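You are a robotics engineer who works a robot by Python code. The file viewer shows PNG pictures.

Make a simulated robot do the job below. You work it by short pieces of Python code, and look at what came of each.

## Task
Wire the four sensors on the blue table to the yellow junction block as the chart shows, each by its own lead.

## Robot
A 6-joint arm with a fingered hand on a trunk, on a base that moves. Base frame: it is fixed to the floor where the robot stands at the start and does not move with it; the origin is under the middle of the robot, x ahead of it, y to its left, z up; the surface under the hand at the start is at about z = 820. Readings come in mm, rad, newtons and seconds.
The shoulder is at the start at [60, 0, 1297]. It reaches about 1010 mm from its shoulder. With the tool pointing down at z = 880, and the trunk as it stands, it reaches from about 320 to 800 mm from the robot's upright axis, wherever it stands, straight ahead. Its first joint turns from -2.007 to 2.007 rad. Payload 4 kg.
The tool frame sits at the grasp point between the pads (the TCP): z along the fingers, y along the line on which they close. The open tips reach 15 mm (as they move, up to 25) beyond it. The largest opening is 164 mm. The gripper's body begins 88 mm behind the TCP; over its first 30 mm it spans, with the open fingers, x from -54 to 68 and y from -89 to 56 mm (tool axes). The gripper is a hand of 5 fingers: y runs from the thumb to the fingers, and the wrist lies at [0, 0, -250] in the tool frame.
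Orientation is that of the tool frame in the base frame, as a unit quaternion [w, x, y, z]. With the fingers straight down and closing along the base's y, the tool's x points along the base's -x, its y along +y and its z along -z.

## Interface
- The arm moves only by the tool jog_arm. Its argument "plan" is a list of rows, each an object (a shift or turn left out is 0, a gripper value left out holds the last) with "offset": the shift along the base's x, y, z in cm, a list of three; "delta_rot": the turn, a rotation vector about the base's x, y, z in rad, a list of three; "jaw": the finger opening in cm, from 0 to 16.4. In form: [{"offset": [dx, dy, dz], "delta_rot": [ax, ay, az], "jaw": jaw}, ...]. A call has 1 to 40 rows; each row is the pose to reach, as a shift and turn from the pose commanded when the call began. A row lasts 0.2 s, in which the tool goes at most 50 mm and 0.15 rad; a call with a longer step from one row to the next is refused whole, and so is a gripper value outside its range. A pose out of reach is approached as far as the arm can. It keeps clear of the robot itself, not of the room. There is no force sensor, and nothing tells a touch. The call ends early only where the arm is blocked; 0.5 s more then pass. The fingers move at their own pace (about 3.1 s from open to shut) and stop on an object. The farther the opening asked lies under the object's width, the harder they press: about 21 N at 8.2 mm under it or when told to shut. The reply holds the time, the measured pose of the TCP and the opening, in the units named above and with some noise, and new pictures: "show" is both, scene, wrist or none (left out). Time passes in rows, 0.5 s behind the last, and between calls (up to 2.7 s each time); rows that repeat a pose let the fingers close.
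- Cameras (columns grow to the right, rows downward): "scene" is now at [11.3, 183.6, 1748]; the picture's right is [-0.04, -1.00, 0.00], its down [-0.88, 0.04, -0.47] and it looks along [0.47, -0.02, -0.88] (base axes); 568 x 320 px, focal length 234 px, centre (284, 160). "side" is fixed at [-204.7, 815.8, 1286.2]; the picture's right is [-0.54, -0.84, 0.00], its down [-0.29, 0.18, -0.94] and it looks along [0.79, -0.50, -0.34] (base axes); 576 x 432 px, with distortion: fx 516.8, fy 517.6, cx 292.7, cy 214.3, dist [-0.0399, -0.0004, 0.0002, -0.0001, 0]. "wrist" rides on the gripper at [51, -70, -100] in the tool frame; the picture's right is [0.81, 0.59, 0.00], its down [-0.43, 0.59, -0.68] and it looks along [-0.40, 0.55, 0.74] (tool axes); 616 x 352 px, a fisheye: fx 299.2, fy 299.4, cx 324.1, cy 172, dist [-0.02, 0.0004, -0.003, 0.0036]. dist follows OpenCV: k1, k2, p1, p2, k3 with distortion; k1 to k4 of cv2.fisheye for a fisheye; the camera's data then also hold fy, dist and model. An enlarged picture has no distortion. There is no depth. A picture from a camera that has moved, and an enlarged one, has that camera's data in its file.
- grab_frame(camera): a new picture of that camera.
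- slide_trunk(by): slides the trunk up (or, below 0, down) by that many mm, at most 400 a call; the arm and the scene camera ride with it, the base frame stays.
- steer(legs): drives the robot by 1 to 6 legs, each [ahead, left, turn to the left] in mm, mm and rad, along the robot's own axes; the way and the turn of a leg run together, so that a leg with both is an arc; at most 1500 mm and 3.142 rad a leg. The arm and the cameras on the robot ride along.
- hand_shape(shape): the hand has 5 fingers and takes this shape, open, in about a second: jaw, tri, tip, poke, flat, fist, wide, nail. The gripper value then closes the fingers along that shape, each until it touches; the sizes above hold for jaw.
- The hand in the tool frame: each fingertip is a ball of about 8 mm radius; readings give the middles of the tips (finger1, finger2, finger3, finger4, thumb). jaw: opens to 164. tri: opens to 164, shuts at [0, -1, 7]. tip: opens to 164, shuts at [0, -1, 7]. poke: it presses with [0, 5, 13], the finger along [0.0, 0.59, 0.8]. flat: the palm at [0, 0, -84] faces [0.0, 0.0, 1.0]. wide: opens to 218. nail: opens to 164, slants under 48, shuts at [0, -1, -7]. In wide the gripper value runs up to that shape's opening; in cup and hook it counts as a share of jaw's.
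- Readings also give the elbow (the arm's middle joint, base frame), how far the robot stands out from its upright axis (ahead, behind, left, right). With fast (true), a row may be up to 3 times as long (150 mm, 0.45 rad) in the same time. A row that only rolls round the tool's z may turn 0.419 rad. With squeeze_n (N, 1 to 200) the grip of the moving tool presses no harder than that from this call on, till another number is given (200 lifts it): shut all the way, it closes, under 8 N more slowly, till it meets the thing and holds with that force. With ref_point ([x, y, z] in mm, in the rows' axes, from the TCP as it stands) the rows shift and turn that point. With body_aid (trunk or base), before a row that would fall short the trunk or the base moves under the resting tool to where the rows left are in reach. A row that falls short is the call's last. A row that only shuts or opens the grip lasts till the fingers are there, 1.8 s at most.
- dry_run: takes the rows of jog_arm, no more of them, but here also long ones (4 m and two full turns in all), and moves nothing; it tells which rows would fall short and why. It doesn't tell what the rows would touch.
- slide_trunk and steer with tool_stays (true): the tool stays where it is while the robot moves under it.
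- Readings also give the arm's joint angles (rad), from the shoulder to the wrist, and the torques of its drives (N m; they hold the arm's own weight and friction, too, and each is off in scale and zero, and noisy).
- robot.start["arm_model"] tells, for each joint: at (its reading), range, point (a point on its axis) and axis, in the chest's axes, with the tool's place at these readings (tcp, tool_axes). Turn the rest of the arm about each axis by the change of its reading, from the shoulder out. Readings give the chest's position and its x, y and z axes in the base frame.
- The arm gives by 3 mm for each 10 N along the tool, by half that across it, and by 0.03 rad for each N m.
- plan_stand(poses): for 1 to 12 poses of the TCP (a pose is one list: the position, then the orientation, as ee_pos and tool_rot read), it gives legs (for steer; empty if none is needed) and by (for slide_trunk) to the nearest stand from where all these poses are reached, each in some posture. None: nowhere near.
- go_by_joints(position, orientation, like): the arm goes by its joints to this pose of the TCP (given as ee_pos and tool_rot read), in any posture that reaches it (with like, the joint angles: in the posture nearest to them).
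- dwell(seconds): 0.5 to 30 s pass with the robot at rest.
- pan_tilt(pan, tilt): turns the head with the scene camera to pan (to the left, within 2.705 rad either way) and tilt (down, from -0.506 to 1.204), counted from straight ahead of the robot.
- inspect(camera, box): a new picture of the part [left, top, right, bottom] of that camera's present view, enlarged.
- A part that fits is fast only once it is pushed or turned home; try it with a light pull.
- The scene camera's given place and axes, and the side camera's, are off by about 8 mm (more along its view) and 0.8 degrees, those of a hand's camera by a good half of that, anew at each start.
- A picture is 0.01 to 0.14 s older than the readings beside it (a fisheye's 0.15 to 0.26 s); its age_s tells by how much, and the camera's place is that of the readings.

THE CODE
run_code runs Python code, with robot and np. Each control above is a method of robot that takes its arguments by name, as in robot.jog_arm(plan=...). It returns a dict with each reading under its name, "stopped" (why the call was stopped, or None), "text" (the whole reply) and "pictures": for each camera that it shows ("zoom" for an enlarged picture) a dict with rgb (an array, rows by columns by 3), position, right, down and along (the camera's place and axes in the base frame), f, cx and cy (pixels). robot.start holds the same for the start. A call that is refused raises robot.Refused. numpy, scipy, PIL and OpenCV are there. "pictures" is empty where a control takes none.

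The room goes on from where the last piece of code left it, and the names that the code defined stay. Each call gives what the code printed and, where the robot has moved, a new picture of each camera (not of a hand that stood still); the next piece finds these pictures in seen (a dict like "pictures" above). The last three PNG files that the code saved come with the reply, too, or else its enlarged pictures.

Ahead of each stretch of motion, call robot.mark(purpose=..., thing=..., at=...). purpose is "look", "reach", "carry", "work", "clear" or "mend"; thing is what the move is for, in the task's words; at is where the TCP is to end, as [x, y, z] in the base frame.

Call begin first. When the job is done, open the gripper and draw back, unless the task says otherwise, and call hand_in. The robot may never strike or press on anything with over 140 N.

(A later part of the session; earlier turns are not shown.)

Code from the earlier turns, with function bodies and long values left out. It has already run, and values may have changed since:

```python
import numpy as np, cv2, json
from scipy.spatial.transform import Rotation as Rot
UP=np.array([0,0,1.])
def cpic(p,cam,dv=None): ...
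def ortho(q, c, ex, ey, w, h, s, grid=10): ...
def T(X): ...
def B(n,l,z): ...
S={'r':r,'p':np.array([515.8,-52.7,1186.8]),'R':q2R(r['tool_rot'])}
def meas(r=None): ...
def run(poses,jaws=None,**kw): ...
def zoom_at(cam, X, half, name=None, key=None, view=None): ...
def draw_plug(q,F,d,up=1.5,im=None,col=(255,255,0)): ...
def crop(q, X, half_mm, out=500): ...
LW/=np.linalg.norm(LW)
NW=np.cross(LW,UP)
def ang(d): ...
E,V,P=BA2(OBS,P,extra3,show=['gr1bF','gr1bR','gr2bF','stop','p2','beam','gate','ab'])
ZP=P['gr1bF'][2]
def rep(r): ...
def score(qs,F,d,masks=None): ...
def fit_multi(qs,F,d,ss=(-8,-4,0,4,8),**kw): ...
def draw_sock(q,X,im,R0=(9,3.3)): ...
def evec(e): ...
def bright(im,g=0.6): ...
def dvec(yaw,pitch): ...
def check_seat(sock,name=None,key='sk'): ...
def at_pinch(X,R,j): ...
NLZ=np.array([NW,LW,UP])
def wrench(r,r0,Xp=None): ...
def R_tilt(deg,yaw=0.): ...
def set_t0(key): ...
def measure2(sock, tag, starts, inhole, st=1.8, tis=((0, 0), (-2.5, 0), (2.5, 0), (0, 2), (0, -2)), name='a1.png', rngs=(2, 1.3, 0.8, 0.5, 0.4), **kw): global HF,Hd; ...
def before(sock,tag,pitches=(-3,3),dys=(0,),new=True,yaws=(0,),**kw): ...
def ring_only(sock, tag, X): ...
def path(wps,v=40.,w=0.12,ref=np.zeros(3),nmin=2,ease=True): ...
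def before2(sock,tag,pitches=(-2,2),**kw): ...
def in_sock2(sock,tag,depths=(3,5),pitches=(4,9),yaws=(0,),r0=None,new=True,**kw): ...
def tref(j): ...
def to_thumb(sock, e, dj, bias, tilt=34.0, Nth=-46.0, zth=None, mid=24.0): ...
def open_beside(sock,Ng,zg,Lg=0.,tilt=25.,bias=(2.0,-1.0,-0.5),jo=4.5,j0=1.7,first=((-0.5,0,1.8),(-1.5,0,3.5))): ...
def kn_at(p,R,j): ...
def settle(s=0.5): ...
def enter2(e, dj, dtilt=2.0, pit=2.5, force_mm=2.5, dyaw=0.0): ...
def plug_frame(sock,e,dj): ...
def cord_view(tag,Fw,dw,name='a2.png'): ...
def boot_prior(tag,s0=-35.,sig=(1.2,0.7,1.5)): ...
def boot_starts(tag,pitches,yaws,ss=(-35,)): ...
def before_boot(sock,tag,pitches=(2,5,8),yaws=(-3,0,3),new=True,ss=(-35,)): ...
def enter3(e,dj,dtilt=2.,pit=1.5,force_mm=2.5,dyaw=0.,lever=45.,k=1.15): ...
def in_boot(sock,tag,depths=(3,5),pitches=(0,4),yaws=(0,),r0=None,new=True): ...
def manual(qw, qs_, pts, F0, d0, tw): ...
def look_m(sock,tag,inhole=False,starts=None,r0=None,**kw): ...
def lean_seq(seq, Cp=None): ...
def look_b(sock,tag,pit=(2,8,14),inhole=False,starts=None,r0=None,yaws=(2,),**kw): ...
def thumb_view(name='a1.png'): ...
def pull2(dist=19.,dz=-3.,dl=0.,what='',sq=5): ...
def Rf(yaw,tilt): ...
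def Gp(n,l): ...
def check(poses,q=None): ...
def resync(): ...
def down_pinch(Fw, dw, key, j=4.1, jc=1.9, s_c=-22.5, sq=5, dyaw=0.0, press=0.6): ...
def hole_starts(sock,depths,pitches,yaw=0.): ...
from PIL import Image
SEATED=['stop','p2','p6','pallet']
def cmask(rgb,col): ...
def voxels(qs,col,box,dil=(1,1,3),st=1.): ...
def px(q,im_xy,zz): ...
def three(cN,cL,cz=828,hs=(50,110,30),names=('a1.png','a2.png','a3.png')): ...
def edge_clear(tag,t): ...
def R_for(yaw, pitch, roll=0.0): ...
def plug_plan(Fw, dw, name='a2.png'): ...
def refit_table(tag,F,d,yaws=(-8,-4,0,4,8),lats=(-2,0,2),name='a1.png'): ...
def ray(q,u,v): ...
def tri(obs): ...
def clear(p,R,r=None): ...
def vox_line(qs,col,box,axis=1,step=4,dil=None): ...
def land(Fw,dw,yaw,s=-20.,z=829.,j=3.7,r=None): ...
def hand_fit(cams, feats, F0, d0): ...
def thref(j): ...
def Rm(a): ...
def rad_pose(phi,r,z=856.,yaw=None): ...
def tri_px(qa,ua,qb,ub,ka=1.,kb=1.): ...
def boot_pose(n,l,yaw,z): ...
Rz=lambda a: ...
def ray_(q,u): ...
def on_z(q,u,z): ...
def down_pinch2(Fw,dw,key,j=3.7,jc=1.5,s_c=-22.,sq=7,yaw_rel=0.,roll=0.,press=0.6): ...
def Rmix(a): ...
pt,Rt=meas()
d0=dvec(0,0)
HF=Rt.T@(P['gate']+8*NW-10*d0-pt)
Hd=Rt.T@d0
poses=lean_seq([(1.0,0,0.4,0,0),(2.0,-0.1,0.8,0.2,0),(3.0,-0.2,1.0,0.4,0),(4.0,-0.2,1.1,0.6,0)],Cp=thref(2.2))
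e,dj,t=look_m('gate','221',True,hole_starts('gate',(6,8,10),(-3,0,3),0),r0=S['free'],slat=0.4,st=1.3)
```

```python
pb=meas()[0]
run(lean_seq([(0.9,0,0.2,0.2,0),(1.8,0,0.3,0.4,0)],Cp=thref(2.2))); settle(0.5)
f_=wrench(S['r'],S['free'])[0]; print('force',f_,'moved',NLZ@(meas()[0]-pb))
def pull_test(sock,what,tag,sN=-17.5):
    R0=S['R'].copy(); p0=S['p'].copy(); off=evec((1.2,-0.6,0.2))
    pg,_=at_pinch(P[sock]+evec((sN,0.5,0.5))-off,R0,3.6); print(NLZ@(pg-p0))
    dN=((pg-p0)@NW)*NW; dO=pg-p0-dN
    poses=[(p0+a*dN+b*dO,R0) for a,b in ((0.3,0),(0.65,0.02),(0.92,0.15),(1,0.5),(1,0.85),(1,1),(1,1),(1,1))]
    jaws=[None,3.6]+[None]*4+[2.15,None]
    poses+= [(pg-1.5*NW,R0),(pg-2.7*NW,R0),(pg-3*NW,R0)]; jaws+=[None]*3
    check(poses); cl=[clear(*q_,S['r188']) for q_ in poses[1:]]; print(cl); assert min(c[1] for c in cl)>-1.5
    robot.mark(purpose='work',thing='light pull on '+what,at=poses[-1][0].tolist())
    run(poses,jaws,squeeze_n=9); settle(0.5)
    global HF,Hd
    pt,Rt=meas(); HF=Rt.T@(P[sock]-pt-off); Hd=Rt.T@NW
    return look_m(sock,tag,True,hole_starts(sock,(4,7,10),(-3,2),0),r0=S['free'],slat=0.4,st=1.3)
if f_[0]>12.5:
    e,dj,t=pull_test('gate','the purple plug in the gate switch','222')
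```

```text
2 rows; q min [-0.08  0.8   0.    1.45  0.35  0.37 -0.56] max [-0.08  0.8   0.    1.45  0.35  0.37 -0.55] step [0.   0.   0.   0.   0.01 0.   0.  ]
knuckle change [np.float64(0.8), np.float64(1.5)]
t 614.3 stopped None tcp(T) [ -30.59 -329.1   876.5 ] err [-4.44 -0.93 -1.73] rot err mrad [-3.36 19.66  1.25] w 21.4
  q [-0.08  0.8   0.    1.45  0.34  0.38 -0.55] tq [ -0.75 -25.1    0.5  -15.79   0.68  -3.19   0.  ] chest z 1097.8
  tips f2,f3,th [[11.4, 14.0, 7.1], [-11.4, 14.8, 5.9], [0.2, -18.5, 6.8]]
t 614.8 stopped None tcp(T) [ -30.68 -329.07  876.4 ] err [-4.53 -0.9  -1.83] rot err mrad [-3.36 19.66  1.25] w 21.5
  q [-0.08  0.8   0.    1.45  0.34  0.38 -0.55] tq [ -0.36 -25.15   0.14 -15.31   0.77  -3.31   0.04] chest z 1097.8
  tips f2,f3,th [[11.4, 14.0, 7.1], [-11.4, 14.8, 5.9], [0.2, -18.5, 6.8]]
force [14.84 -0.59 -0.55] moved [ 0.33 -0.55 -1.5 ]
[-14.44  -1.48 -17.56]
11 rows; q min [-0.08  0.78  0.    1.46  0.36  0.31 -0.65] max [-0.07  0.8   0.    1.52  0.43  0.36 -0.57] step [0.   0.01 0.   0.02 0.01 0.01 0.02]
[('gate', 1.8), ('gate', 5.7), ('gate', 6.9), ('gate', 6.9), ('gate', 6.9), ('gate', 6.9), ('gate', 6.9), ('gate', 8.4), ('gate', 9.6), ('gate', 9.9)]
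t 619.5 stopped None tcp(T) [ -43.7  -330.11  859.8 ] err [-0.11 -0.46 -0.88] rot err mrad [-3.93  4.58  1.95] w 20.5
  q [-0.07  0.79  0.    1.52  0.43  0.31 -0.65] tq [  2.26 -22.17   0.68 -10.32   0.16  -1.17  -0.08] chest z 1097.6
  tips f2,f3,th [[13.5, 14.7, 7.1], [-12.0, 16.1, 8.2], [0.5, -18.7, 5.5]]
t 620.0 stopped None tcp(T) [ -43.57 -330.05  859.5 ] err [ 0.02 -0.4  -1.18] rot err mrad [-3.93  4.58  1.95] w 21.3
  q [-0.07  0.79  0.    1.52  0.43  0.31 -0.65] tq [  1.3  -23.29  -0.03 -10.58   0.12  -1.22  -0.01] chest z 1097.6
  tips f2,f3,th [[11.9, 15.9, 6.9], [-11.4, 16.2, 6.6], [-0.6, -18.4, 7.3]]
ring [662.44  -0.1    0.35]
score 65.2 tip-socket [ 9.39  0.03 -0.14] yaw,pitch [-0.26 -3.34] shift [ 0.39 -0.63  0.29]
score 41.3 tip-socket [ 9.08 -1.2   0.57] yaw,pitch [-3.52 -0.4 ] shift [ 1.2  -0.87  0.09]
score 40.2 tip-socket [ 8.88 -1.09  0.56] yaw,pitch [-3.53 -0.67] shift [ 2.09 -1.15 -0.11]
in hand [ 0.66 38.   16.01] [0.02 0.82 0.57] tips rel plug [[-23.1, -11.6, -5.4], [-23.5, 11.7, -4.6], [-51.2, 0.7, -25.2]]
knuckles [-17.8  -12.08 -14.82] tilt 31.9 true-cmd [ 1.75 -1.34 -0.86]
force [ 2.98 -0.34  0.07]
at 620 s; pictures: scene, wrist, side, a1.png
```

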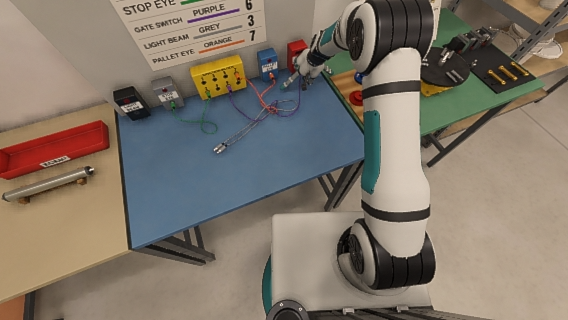

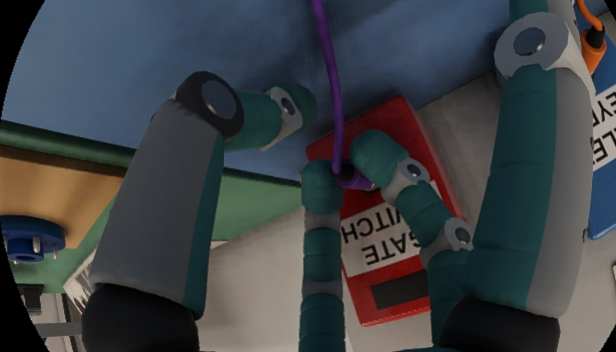

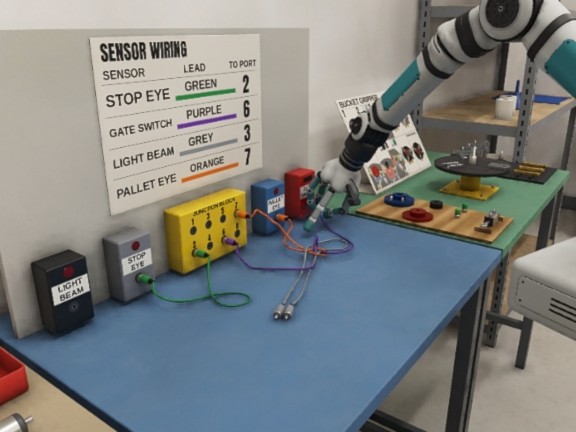

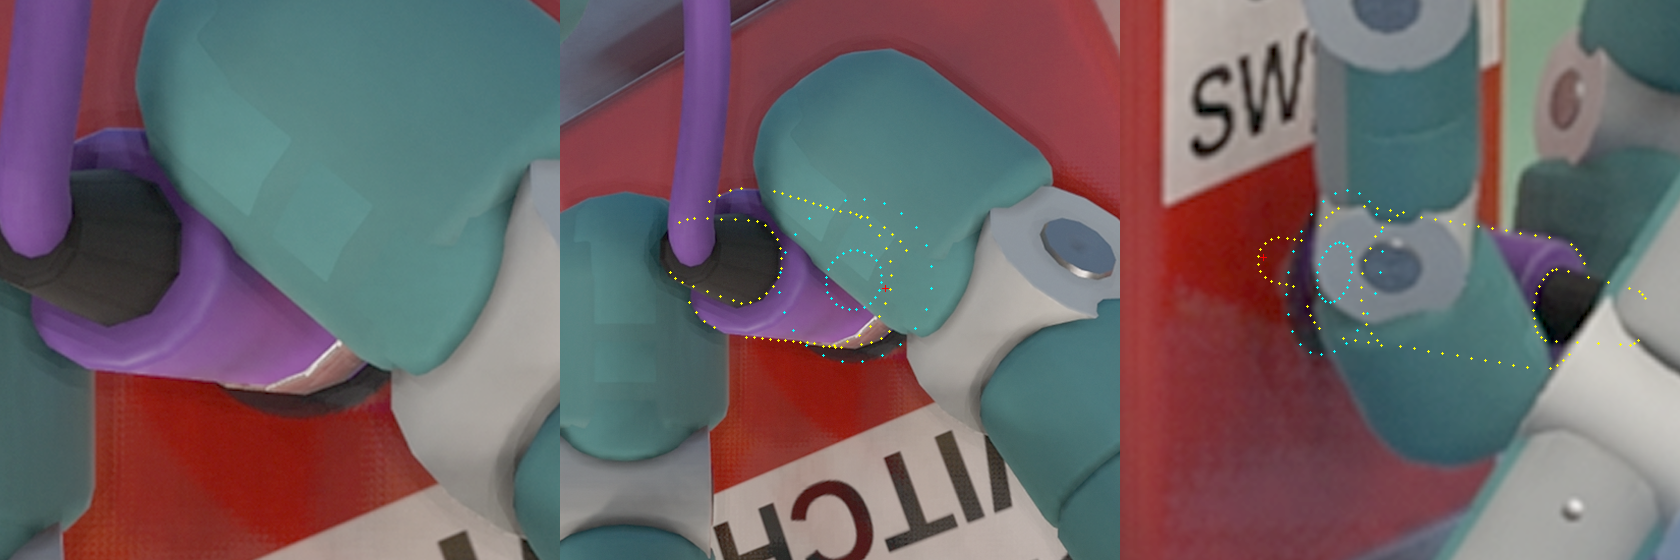

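```python
p0=S['p'].copy(); R0=S['R'].copy()
run([(p0+evec((-a,0,b)),R0) for a,b in ((1.5,0.3),(3.2,0.6),(4.5,0.8))]); print('pull',wrench(S['r'],S['free'])[0])
p0=S['p'].copy()
rel=[(p0+evec((0,0,0.5)),R0),(p0+evec((-1,-1,4)),R0),(p0+evec((-3,-2,15)),R0),(p0+evec((-8,-2,32)),R0)]
S_p,S_R=S['p'],S['R']; S['p'],S['R']=rel[-1]
go=path([(B(-110,-315,935),Rf(0,18)),(B(-200,-260,955),Rf(15,0))],v=38,w=0.12)
S['p'],S['R']=S_p,S_R
poses=rel+go; check(poses); SEATED.append('gate'); print([clear(*q_,S['r188']) for q_ in poses[2:]])
robot.mark(purpose='clear',thing='purple plug in the gate switch',at=go[-1][0].tolist())
run(poses,[3.8]+[None]*(len(poses)-1),squeeze_n=10); settle(0.5)
check_seat('gate','a3.png')
print({k:v for k,v in S['r'].items() if k not in ('text','pictures')})
q3=three(-215,50,827,hs=(45,70,18),names=('a1.png',None,'a2.png'))
```

```text
t 621.1 stopped None tcp(T) [ -46.23 -330.    861.2 ] err [ 1.86 -0.35 -0.28] rot err mrad [-3.93  4.58  1.95] w 21.3
  q [-0.07  0.78  0.    1.54  0.43  0.31 -0.65] tq [  2.34 -23.17   0.06 -10.13   0.03  -0.8    0.04] chest z 1097.7
  tips f2,f3,th [[11.9, 17.0, 7.6], [-11.7, 17.1, 7.1], [-0.6, -18.4, 7.3]]
pull [-0.52 -0.74  1.53]
12 rows; q min [-0.17  0.5   0.    1.54 -0.    0.31 -0.67] max [-0.06  0.78  0.    1.64  0.45  1.   -0.36] step [0.02 0.04 0.   0.03 0.11 0.14 0.11]
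[('plug_gate', 6.2), ('plug_gate', 21.4), ('plug_gate', 34.3), ('plug_gate', 53.6), ('plug_gate', 75.1), ('plug_gate', 98.1), ('plug_gate', 121.6), ('plug_gate', 140.1), ('plug_gate', 151.4), ('plug_gate', 152.3)]
t 624.3 stopped None tcp(T) [-199.91 -260.92  956.4 ] err [ 0.09 -0.92  1.4 ] rot err mrad [-4.47  0.04  0.17] w 37.9
  q [-0.17  0.49  0.    1.64 -0.01  1.01 -0.46] tq [  1.71 -17.16   0.37  -9.81   0.07  -0.05   0.  ] chest z 1097.3
  tips f2,f3,th [[16.1, 21.8, 6.8], [-15.8, 22.2, 6.5], [0.5, -27.5, 6.8]]
t 624.8 stopped None tcp(T) [-199.81 -260.96  956.3 ] err [ 0.19 -0.96  1.3 ] rot err mrad [-6.26  0.95  0.17] w 37.9
  q [-0.17  0.49  0.    1.64 -0.01  1.01 -0.46] tq [  1.64 -17.35   0.33  -9.45   0.02  -0.03  -0.09] chest z 1097.3
  tips f2,f3,th [[16.1, 21.8, 6.8], [-15.8, 22.2, 6.5], [0.5, -27.5, 6.8]]
gate score 63 depth 9.09 yaw,pitch [ 0.04 -3.91]
{'stopped': None, 'time_s': 624.8, 'ee_pos': [616.9, 93.7, 956.3], 'tool_rot': [0.001, 0.455, 0.89, -0.003], 'width': 37.9, 'shape': 'tri', 'fingertips': [[113.2, -37.5, -10.8], [16.1, 21.8, 6.8], [-15.8, 22.2, 6.5], [-112.2, -36.0, -10.3], [0.5, -27.5, 6.8]], 'joint angles': [-0.168, 0.492, 0.0, 1.642, -0.005, 1.007, -0.456], 'joint torques': [1.64, -17.35, 0.33, -9.45, 0.02, -0.03, -0.09], 'elbow': [257.2, 31.2, 1391.4], 'trunk travel left (down, up)': [-625.0, 365.0], 'robot x, y, heading': [2.8, -0.7, -0.0], 'stands out': [686.0, 308.0, 308.0, 308.0], 'chest position': [1.7, 1.8, 1097.3], 'chest axes': [[1.0, 0.0, -0.0016], [0.0, 1.0, -0.0012], [0.0016, 0.0012, 1.0]], 'head pan, tilt': [-0.044, 1.079]}
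at 625 s; pictures: scene, wrist, side, a3.png, a1.png, a2.png
```

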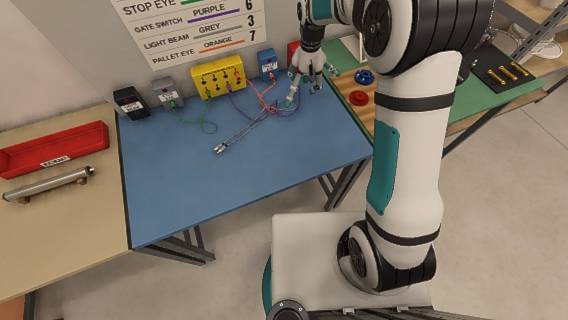

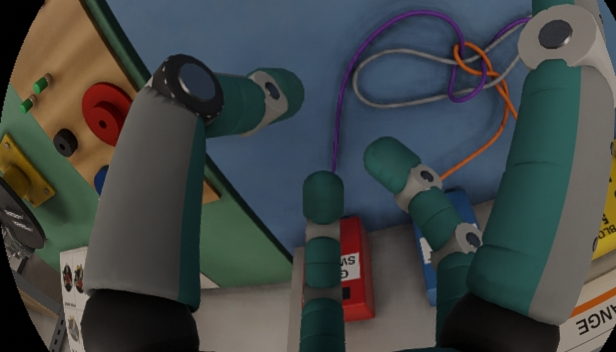

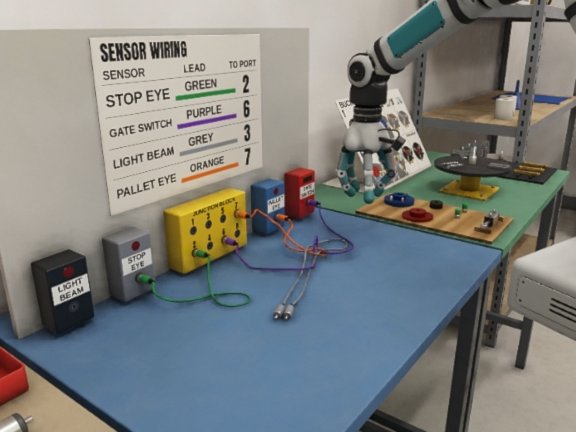

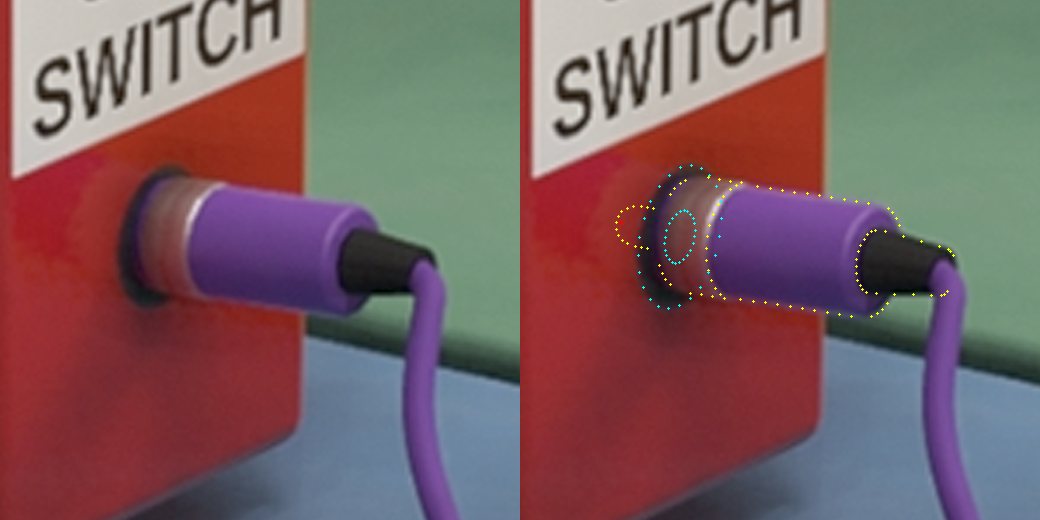

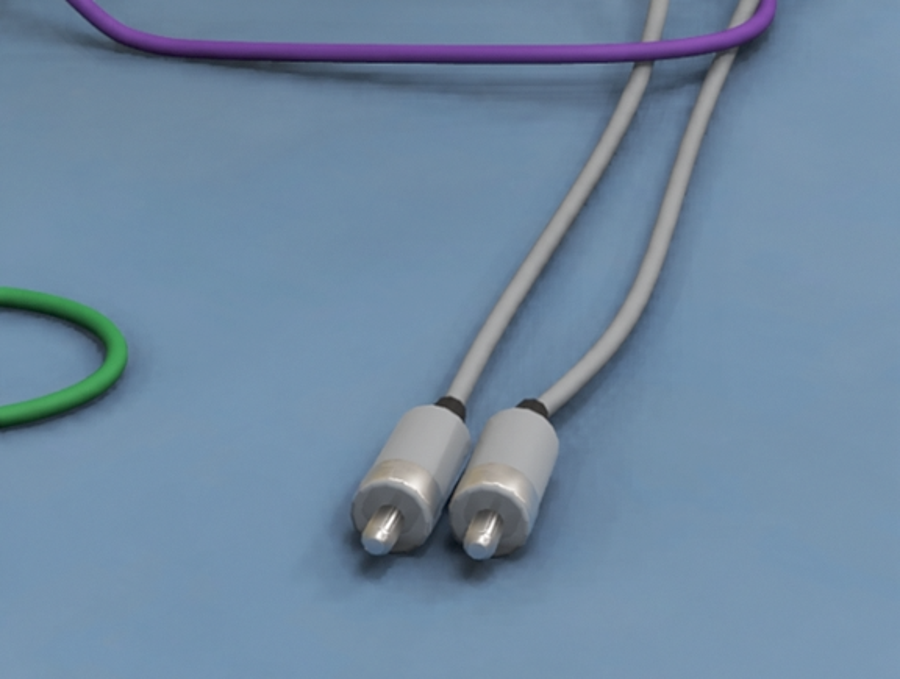

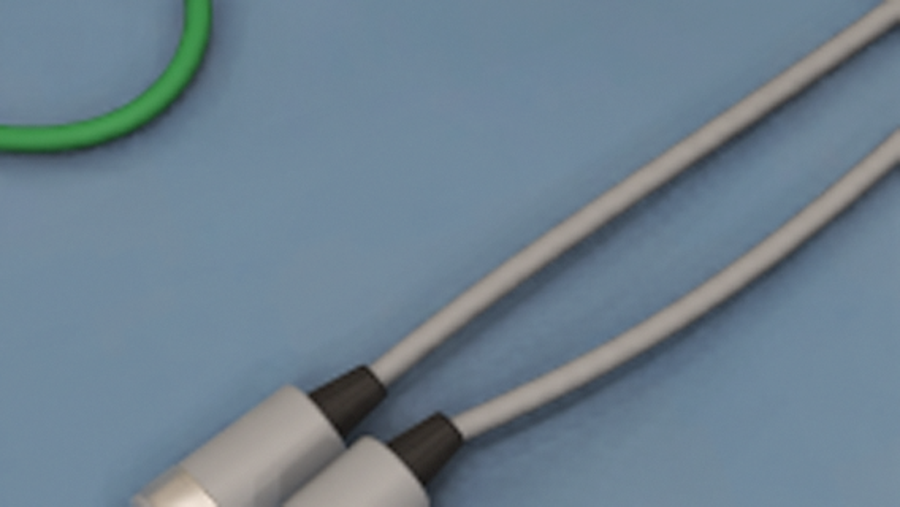

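```python
ims=[]
for s_ in ('stop','p2','p6','p7','pallet','gate'):
    check_seat(s_,'tmp.png'); im=np.array(Image.open('tmp.png')); ims.append(im[80:440,:520])
Image.fromarray(np.vstack([np.hstack(ims[:3]),np.hstack(ims[3:])])).save('a1.png')
z_=zoom_at('scene',P['gate']-15*NW,14,None); Image.fromarray(bright(z_['rgb'],0.8)).resize((1136,640),Image.BICUBIC).save('a2.png')
z_=zoom_at('wrist',P['gate']-15*NW,40,None); Image.fromarray(bright(z_['rgb'],0.8)).save('a3.png')
```

```text
stop score 63 depth 9.76 yaw,pitch [ 1.48 -2.54]
p2 score 60 depth 8.6 yaw,pitch [-0.45 -4.67]
p6 score 66 depth 8.94 yaw,pitch [-1.14  1.31]
p7 score 70 depth 10.31 yaw,pitch [1.26 0.94]
pallet score 69 depth 8.86 yaw,pitch [-4.33 -0.51]
gate score 63 depth 8.8 yaw,pitch [-0.67 -4.24]
at 625 s; pictures: a1.png, a2.png, a3.png
```

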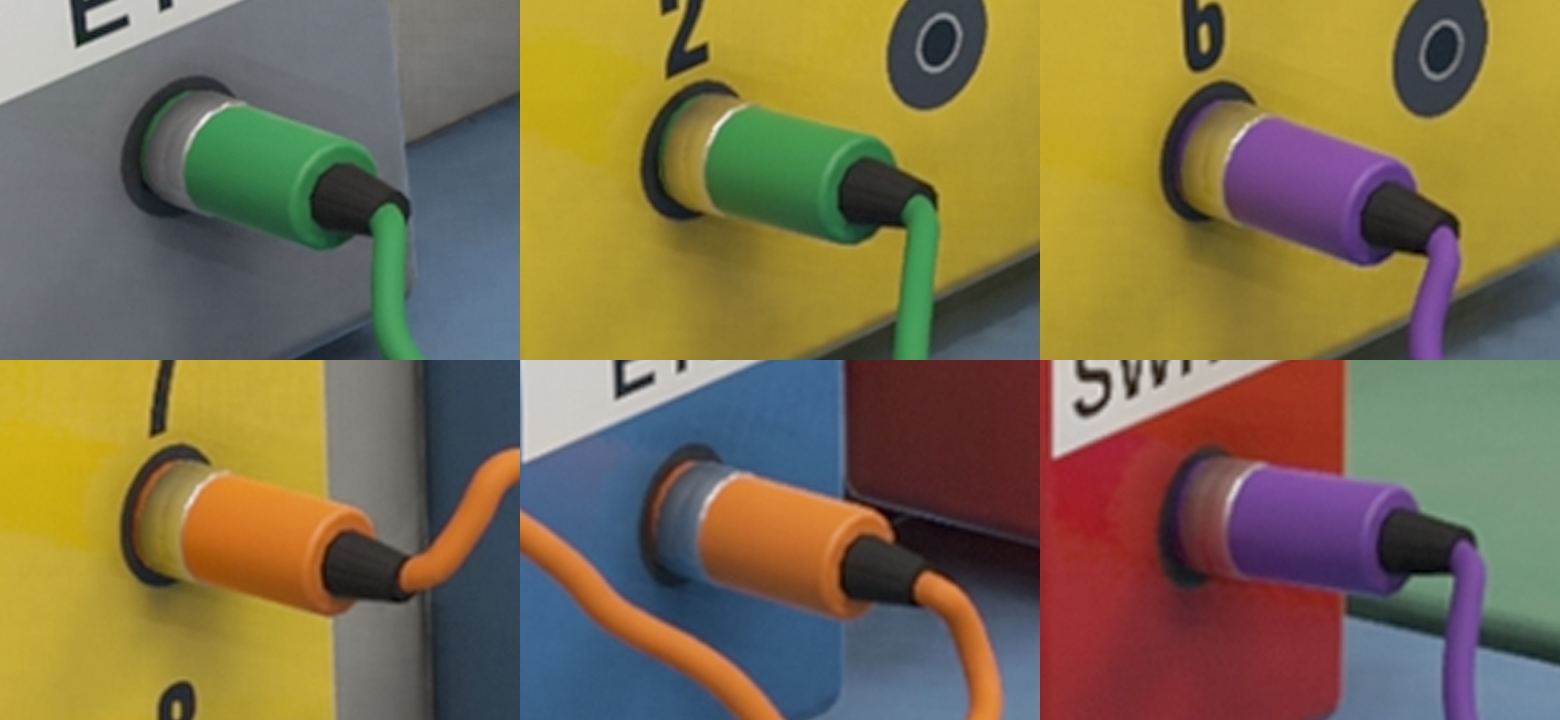

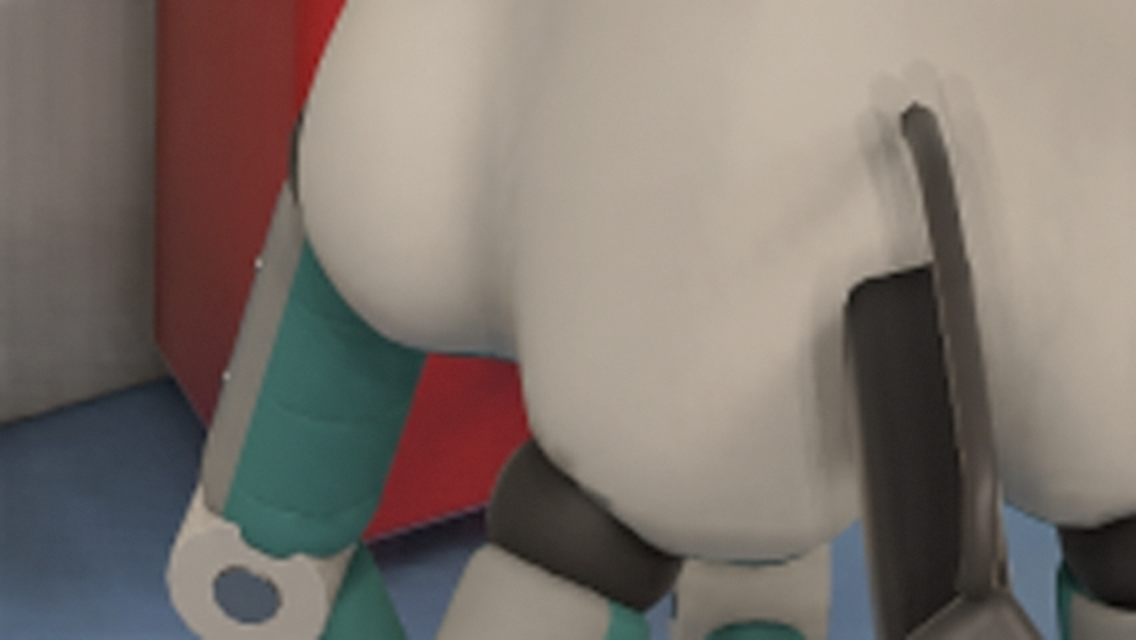

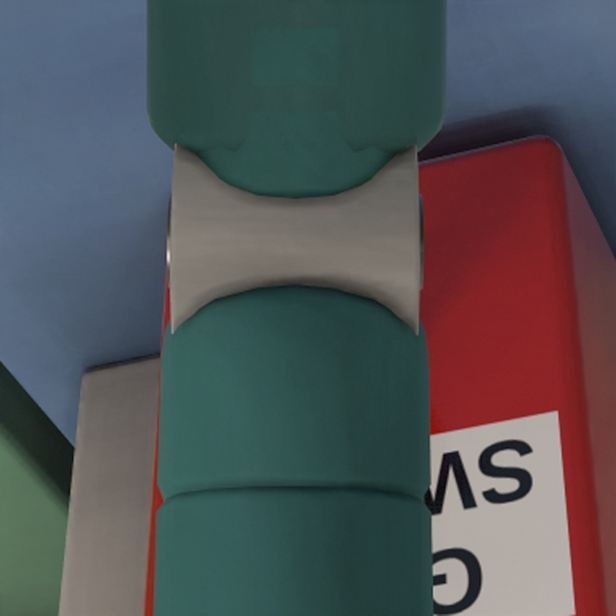

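```python
d_=270.; print(LW,NW, T(np.array([2.8,-0.7,0.])))
robot.mark(purpose='reach',thing='grey plugs and light beam',at=(S['p']+d_*LW).tolist())
r=robot.steer(legs=[[float(d_*LW[0]),float(d_*LW[1]),0.]])
print(r['text'][:900])
S['p']=S['p']+d_*LW; rep(r); settle(0.5)
print(S['r']['robot x, y, heading'],T(np.array([*S['r']['robot x, y, heading'][:2],0.])),S['r']['chest position'],S['r']['chest axes'])
```

```text
[-0.36  0.93  0.  ] [ 0.93  0.36 -0.  ] [-807.33 -130.76    0.  ]
time_s: 627.3
ee_pos: [518.6, 345.6, 955.4]
tool_rot: [0.001, 0.455, 0.891, -0.003]
width: 37.9
shape: tri
fingertips: [[113.2, -37.5, -10.8], [16.1, 21.8, 6.8], [-15.8, 22.2, 6.5], [-112.2, -36.0, -10.3], [0.5, -27.5, 6.8]]
joint angles: [-0.168, 0.492, 0.0, 1.644, -0.005, 1.007, -0.454]
joint torques: [1.4, -18.57, 0.03, -9.17, -0.04, -0.1, -0.1]
elbow: [159.6, 286.5, 1391.4]
trunk travel left (down, up): [-626.0, 364.0]
robot x, y, heading: [-96.4, 252.0, 0.001]
stands out: [686.0, 345.0, 319.0, 318.0]
chest position: [-96.9, 251.9, 1097.2]
chest axes: [[1.0, 0.0014, -0.0016], [-0.0014, 1.0, -0.0014], [0.0016, 0.0014, 1.0]]
head pan, tilt: [-0.044, 1.079]
t 627.3 stopped None tcp(T) [-202.09    9.43  955.4 ] err [-2.09 -0.57  0.4 ] rot err mrad [-6.25  0.95  1.08] w 37.9
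  q [-0.17  0.49  0.    1.64 -0.01  1.01 -0.45] tq [  1.4  -18.57   0.03  -9.17  -0.04  -0.1   -0.1 ] chest z 1097.2
  tips f2,f3,th [[16.1, 21.8, 6.8], [-15.8, 22.2, 6.5], [0.5, -27.5, 6.8]]
t 627.8 stopped None tcp(T) [-202.14    9.02  955.4 ] err [-2.14 -0.98  0.4 ] rot err mrad [-4.47  0.04 -1.61] w 37.9
  q [-0.17  0.49  0.    1.64 -0.01  1.01 -0.45] tq [  1.83 -17.77   0.21  -9.29  -0.03   0.02   0.02] chest z 1097.2
  tips f2,f3,th [[16.1, 21.8, 6.8], [-15.8, 22.2, 6.5], [0.5, -27.5, 6.8]]
[-96.5, 252.0, 0.001] [-810.26  140.73    0.  ] [-96.9, 251.8, 1097.2] [[1.0, 0.0013, -0.0016], [-0.0013, 1.0, -0.0012], [0.0016, 0.0012, 1.0]]
at 628 s; pictures: scene, wrist, side
```

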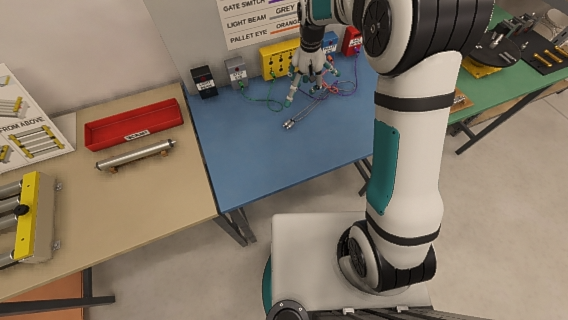

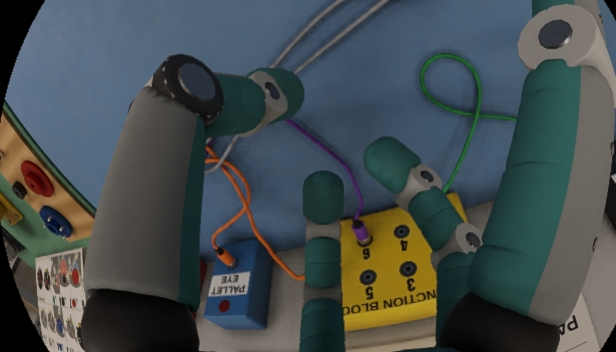

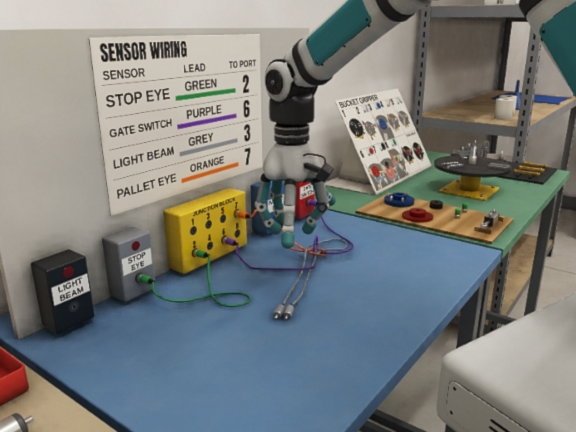

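```python
p_,R_=resync(); print(NLZ@(p_-S['p']),1000*Rot.from_matrix(R_@S['R'].T).as_rotvec())
S['p'],S['R']=p_,R_
ims=[]
for cam,h_ in (('wrist',75),('scene',26)):
    q=cpic(zoom_at(cam,P['p3']-20*UP,h_,None),cam); c=crop(q,P['p3']-20*UP,75,700); im=c['rgb'].copy()
    for k in P:
        im=draw_sock(c,P[k],im)
    ims.append(im)
Image.fromarray(np.hstack(ims)).save('a1.png')
qc=cpic(zoom_at('scene',B(-225,45,825),24,None),'scene'); qs=cpic(zoom_at('side',B(-235,70,827),48,None),'side')
C=B(-225,45,826)
Image.fromarray(bright(ortho(qc,C,-LW,-NW,180,120,6,grid=10),0.85)).save('a2.png')
```

```text
cmd-meas [ 0.31 -0.12  0.11] [-1.2  5.6  0.4] resid 0.48
[-1.83 -1.1   0.51] [-5.65  5.68 -1.17]
at 628 s; pictures: scene, wrist, side, a1.png, a2.png
```

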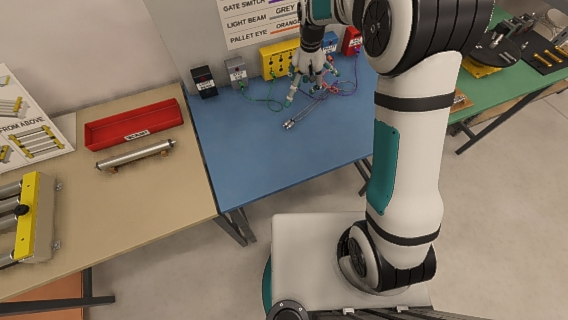

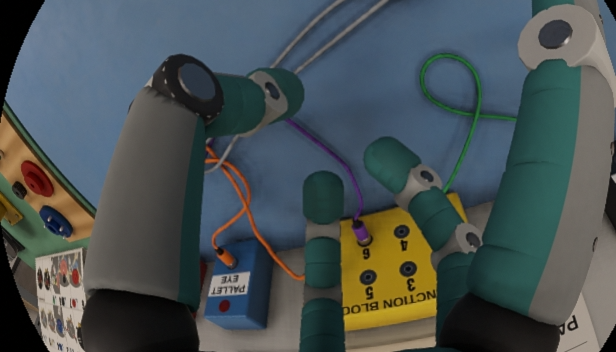

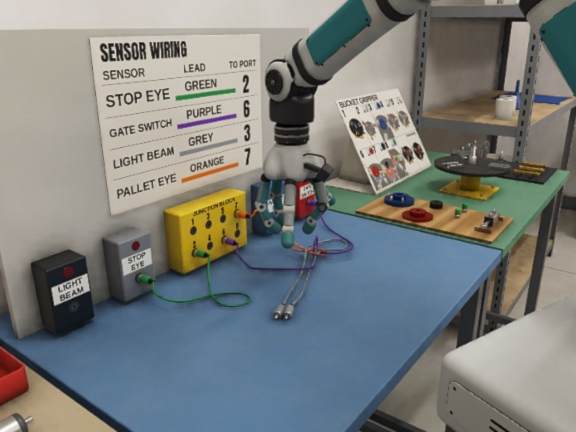

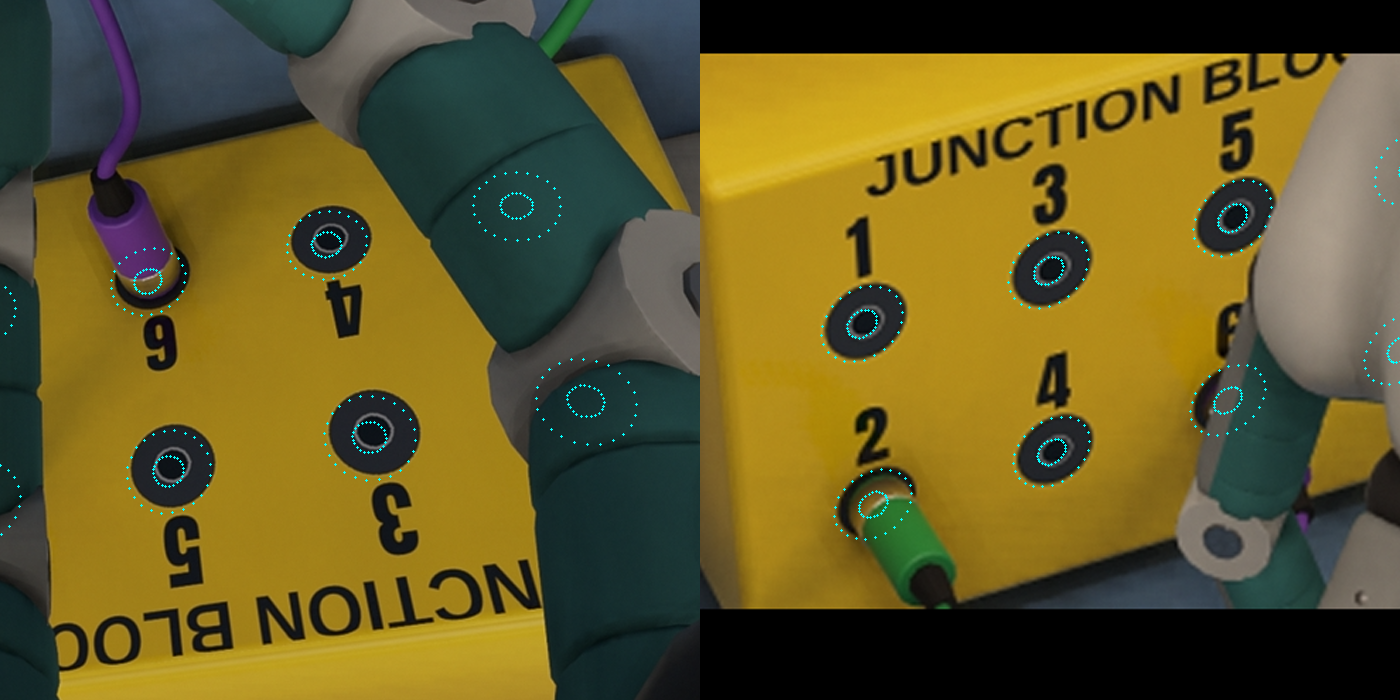

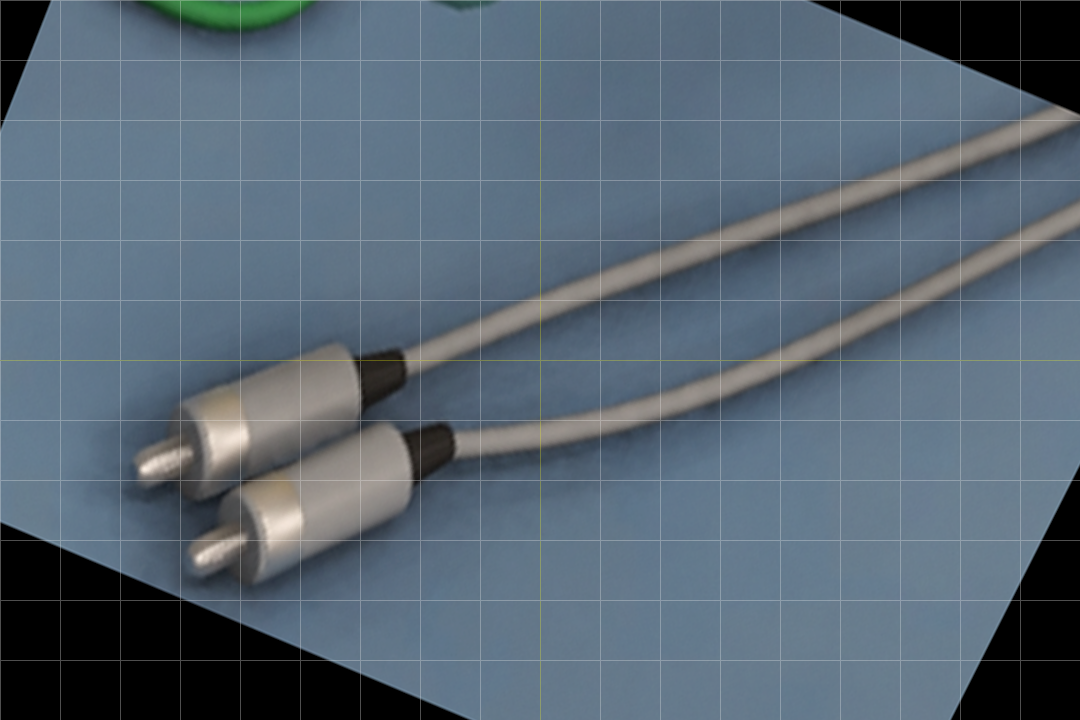

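```python
S['R']=Rot.from_rotvec(UP*0.0013).as_matrix()@Rf(15,0); S['p']=B(-202.2,10.0,955.)
G_=[]
for F0,y0 in ((B(-240,103,ZP),111),(B(-254,94,ZP),113)):
    F,d=fit_multi([qc,qs],F0,dvec(y0,0),ss=(-2,0,2),flat=True,z=ZP,skip=()); d[2]=0; d/=np.linalg.norm(d); print(T(F),ang(d),round(score([qc,qs],F,d))); G_.append((F,d))
ims=[]
for q in (qc,qs):
    c=crop(q,B(-240,85,827),45,700); im=None
    for F,d in G_: im=draw_plug(c,F,d,1,im)
    ims.append(im)
Image.fromarray(np.hstack(ims)).save('a1.png')
q3=three(-170,-90,845,hs=(70,70,30),names=('a2.png',None,'a3.png'))
```

```text
[-241.44  104.63  827.5 ] [111.15   0.  ] 92
[-255.81   95.75  827.46] [115.4   0. ] 93
at 628 s; pictures: a1.png, a2.png, a3.png
```

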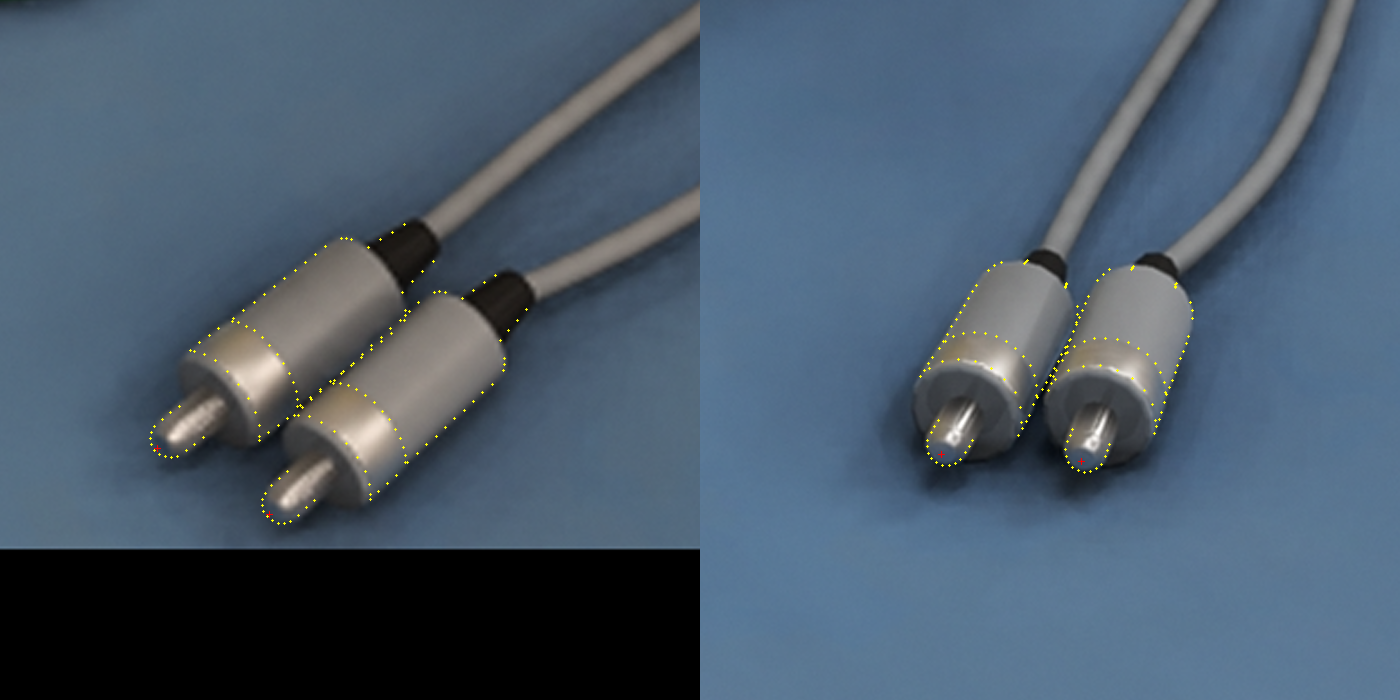

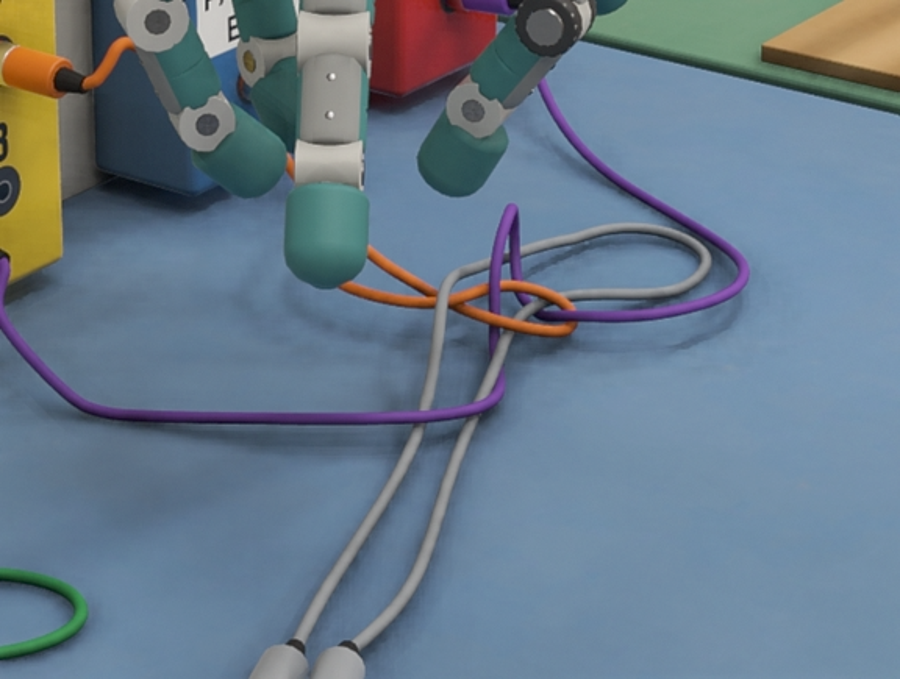

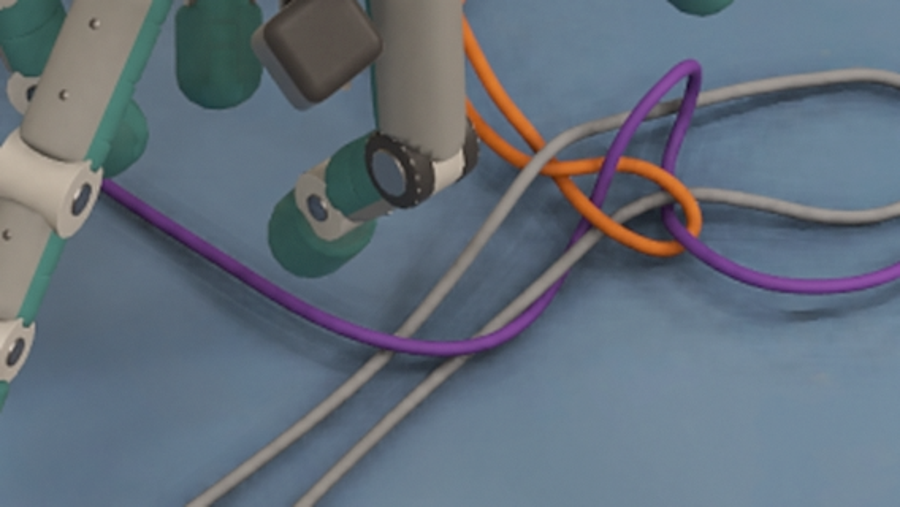

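```python
(FA,dA),(FB,dB)=G_; psi=ang(dA)[0]-90; off=evec((0.6,-0.3,0.0)); yv=dvec(psi,0)
def th_pose(n,l,z,roll=0.,j=3.3):
    R=Rot.from_rotvec(yv*np.radians(roll)).as_matrix()@Rf(psi,0); return (B(n,l,z)-off-R@thref(j),R)
p_,R_=th_pose(-225.5,42,829,-2.5); print('f1,f4',[T(p_+R_@np.array(S['r']['fingertips'][k])).round(0) for k in (0,3)])
roll=-2.5 if (p_+R_@np.array(S['r']['fingertips'][3]))[2]>(p_+R_@np.array(S['r']['fingertips'][0]))[2] else 2.5
end=T(FA-14.5*dA-18.5*yv); print(end)
down=path([th_pose(-225.5,38,872,roll),th_pose(-225.5,42,846,roll),th_pose(-225.5,42,829.4,roll)],v=22,w=0.1)
S_p,S_R=S['p'],S['R']; S['p'],S['R']=down[-1]
slide=path([th_pose(-236,47,829.2,roll),th_pose(-244,59,829.2,roll*0.7),th_pose(-250,73,829.2,roll*0.3),th_pose(end[0],end[1],829.0,0)],v=8,w=0.1)
S['p'],S['R']=S_p,S_R
poses=down+slide; check(poses)
robot.mark(purpose='reach',thing='first grey plug',at=poses[-1][0].tolist())
run(poses,[3.3]+[None]*(len(poses)-1)); settle(0.5)
q3=three(-240,85,827,hs=(48,90,20),names=('a1.png','a2.png','a3.png'))
```

```text
f1,f4 [array([-279.,  144.,  842.]), array([-197.,  -66.,  851.])]
[-253.46   84.43  827.5 ]
19 rows; q min [-0.32  0.5   0.    1.66 -0.06  0.71 -0.46] max [-0.18  0.66  0.    1.83 -0.    0.98 -0.42] step [0.02 0.03 0.   0.02 0.01 0.04 0.01]
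t 632.1 stopped None tcp(T) [-230.95   94.14  836.2 ] err [0.26 0.57 0.4 ] rot err mrad [-7.93 -3.04 -0.68] w 33.1
  q [-0.32  0.59  0.    1.83 -0.01  0.71 -0.41] tq [  1.39 -16.83   0.29  -8.17   0.07   0.02  -0.12] chest z 1097.2
  tips f2,f3,th [[14.7, 19.0, 6.9], [-13.3, 19.6, 5.9], [-0.1, -24.2, 5.7]]
t 632.6 stopped None tcp(T) [-230.89   94.01  836.2 ] err [0.32 0.44 0.4 ] rot err mrad [-7.93 -3.04 -0.68] w 32.6
  q [-0.32  0.59  0.    1.83 -0.01  0.71 -0.41] tq [  0.99 -17.11   0.63  -7.56   0.03  -0.05  -0.01] chest z 1097.2
  tips f2,f3,th [[14.7, 19.0, 6.9], [-13.3, 19.6, 5.9], [0.0, -24.8, 7.7]]
at 633 s; pictures: scene, wrist, side, a1.png, a2.png, a3.png
```

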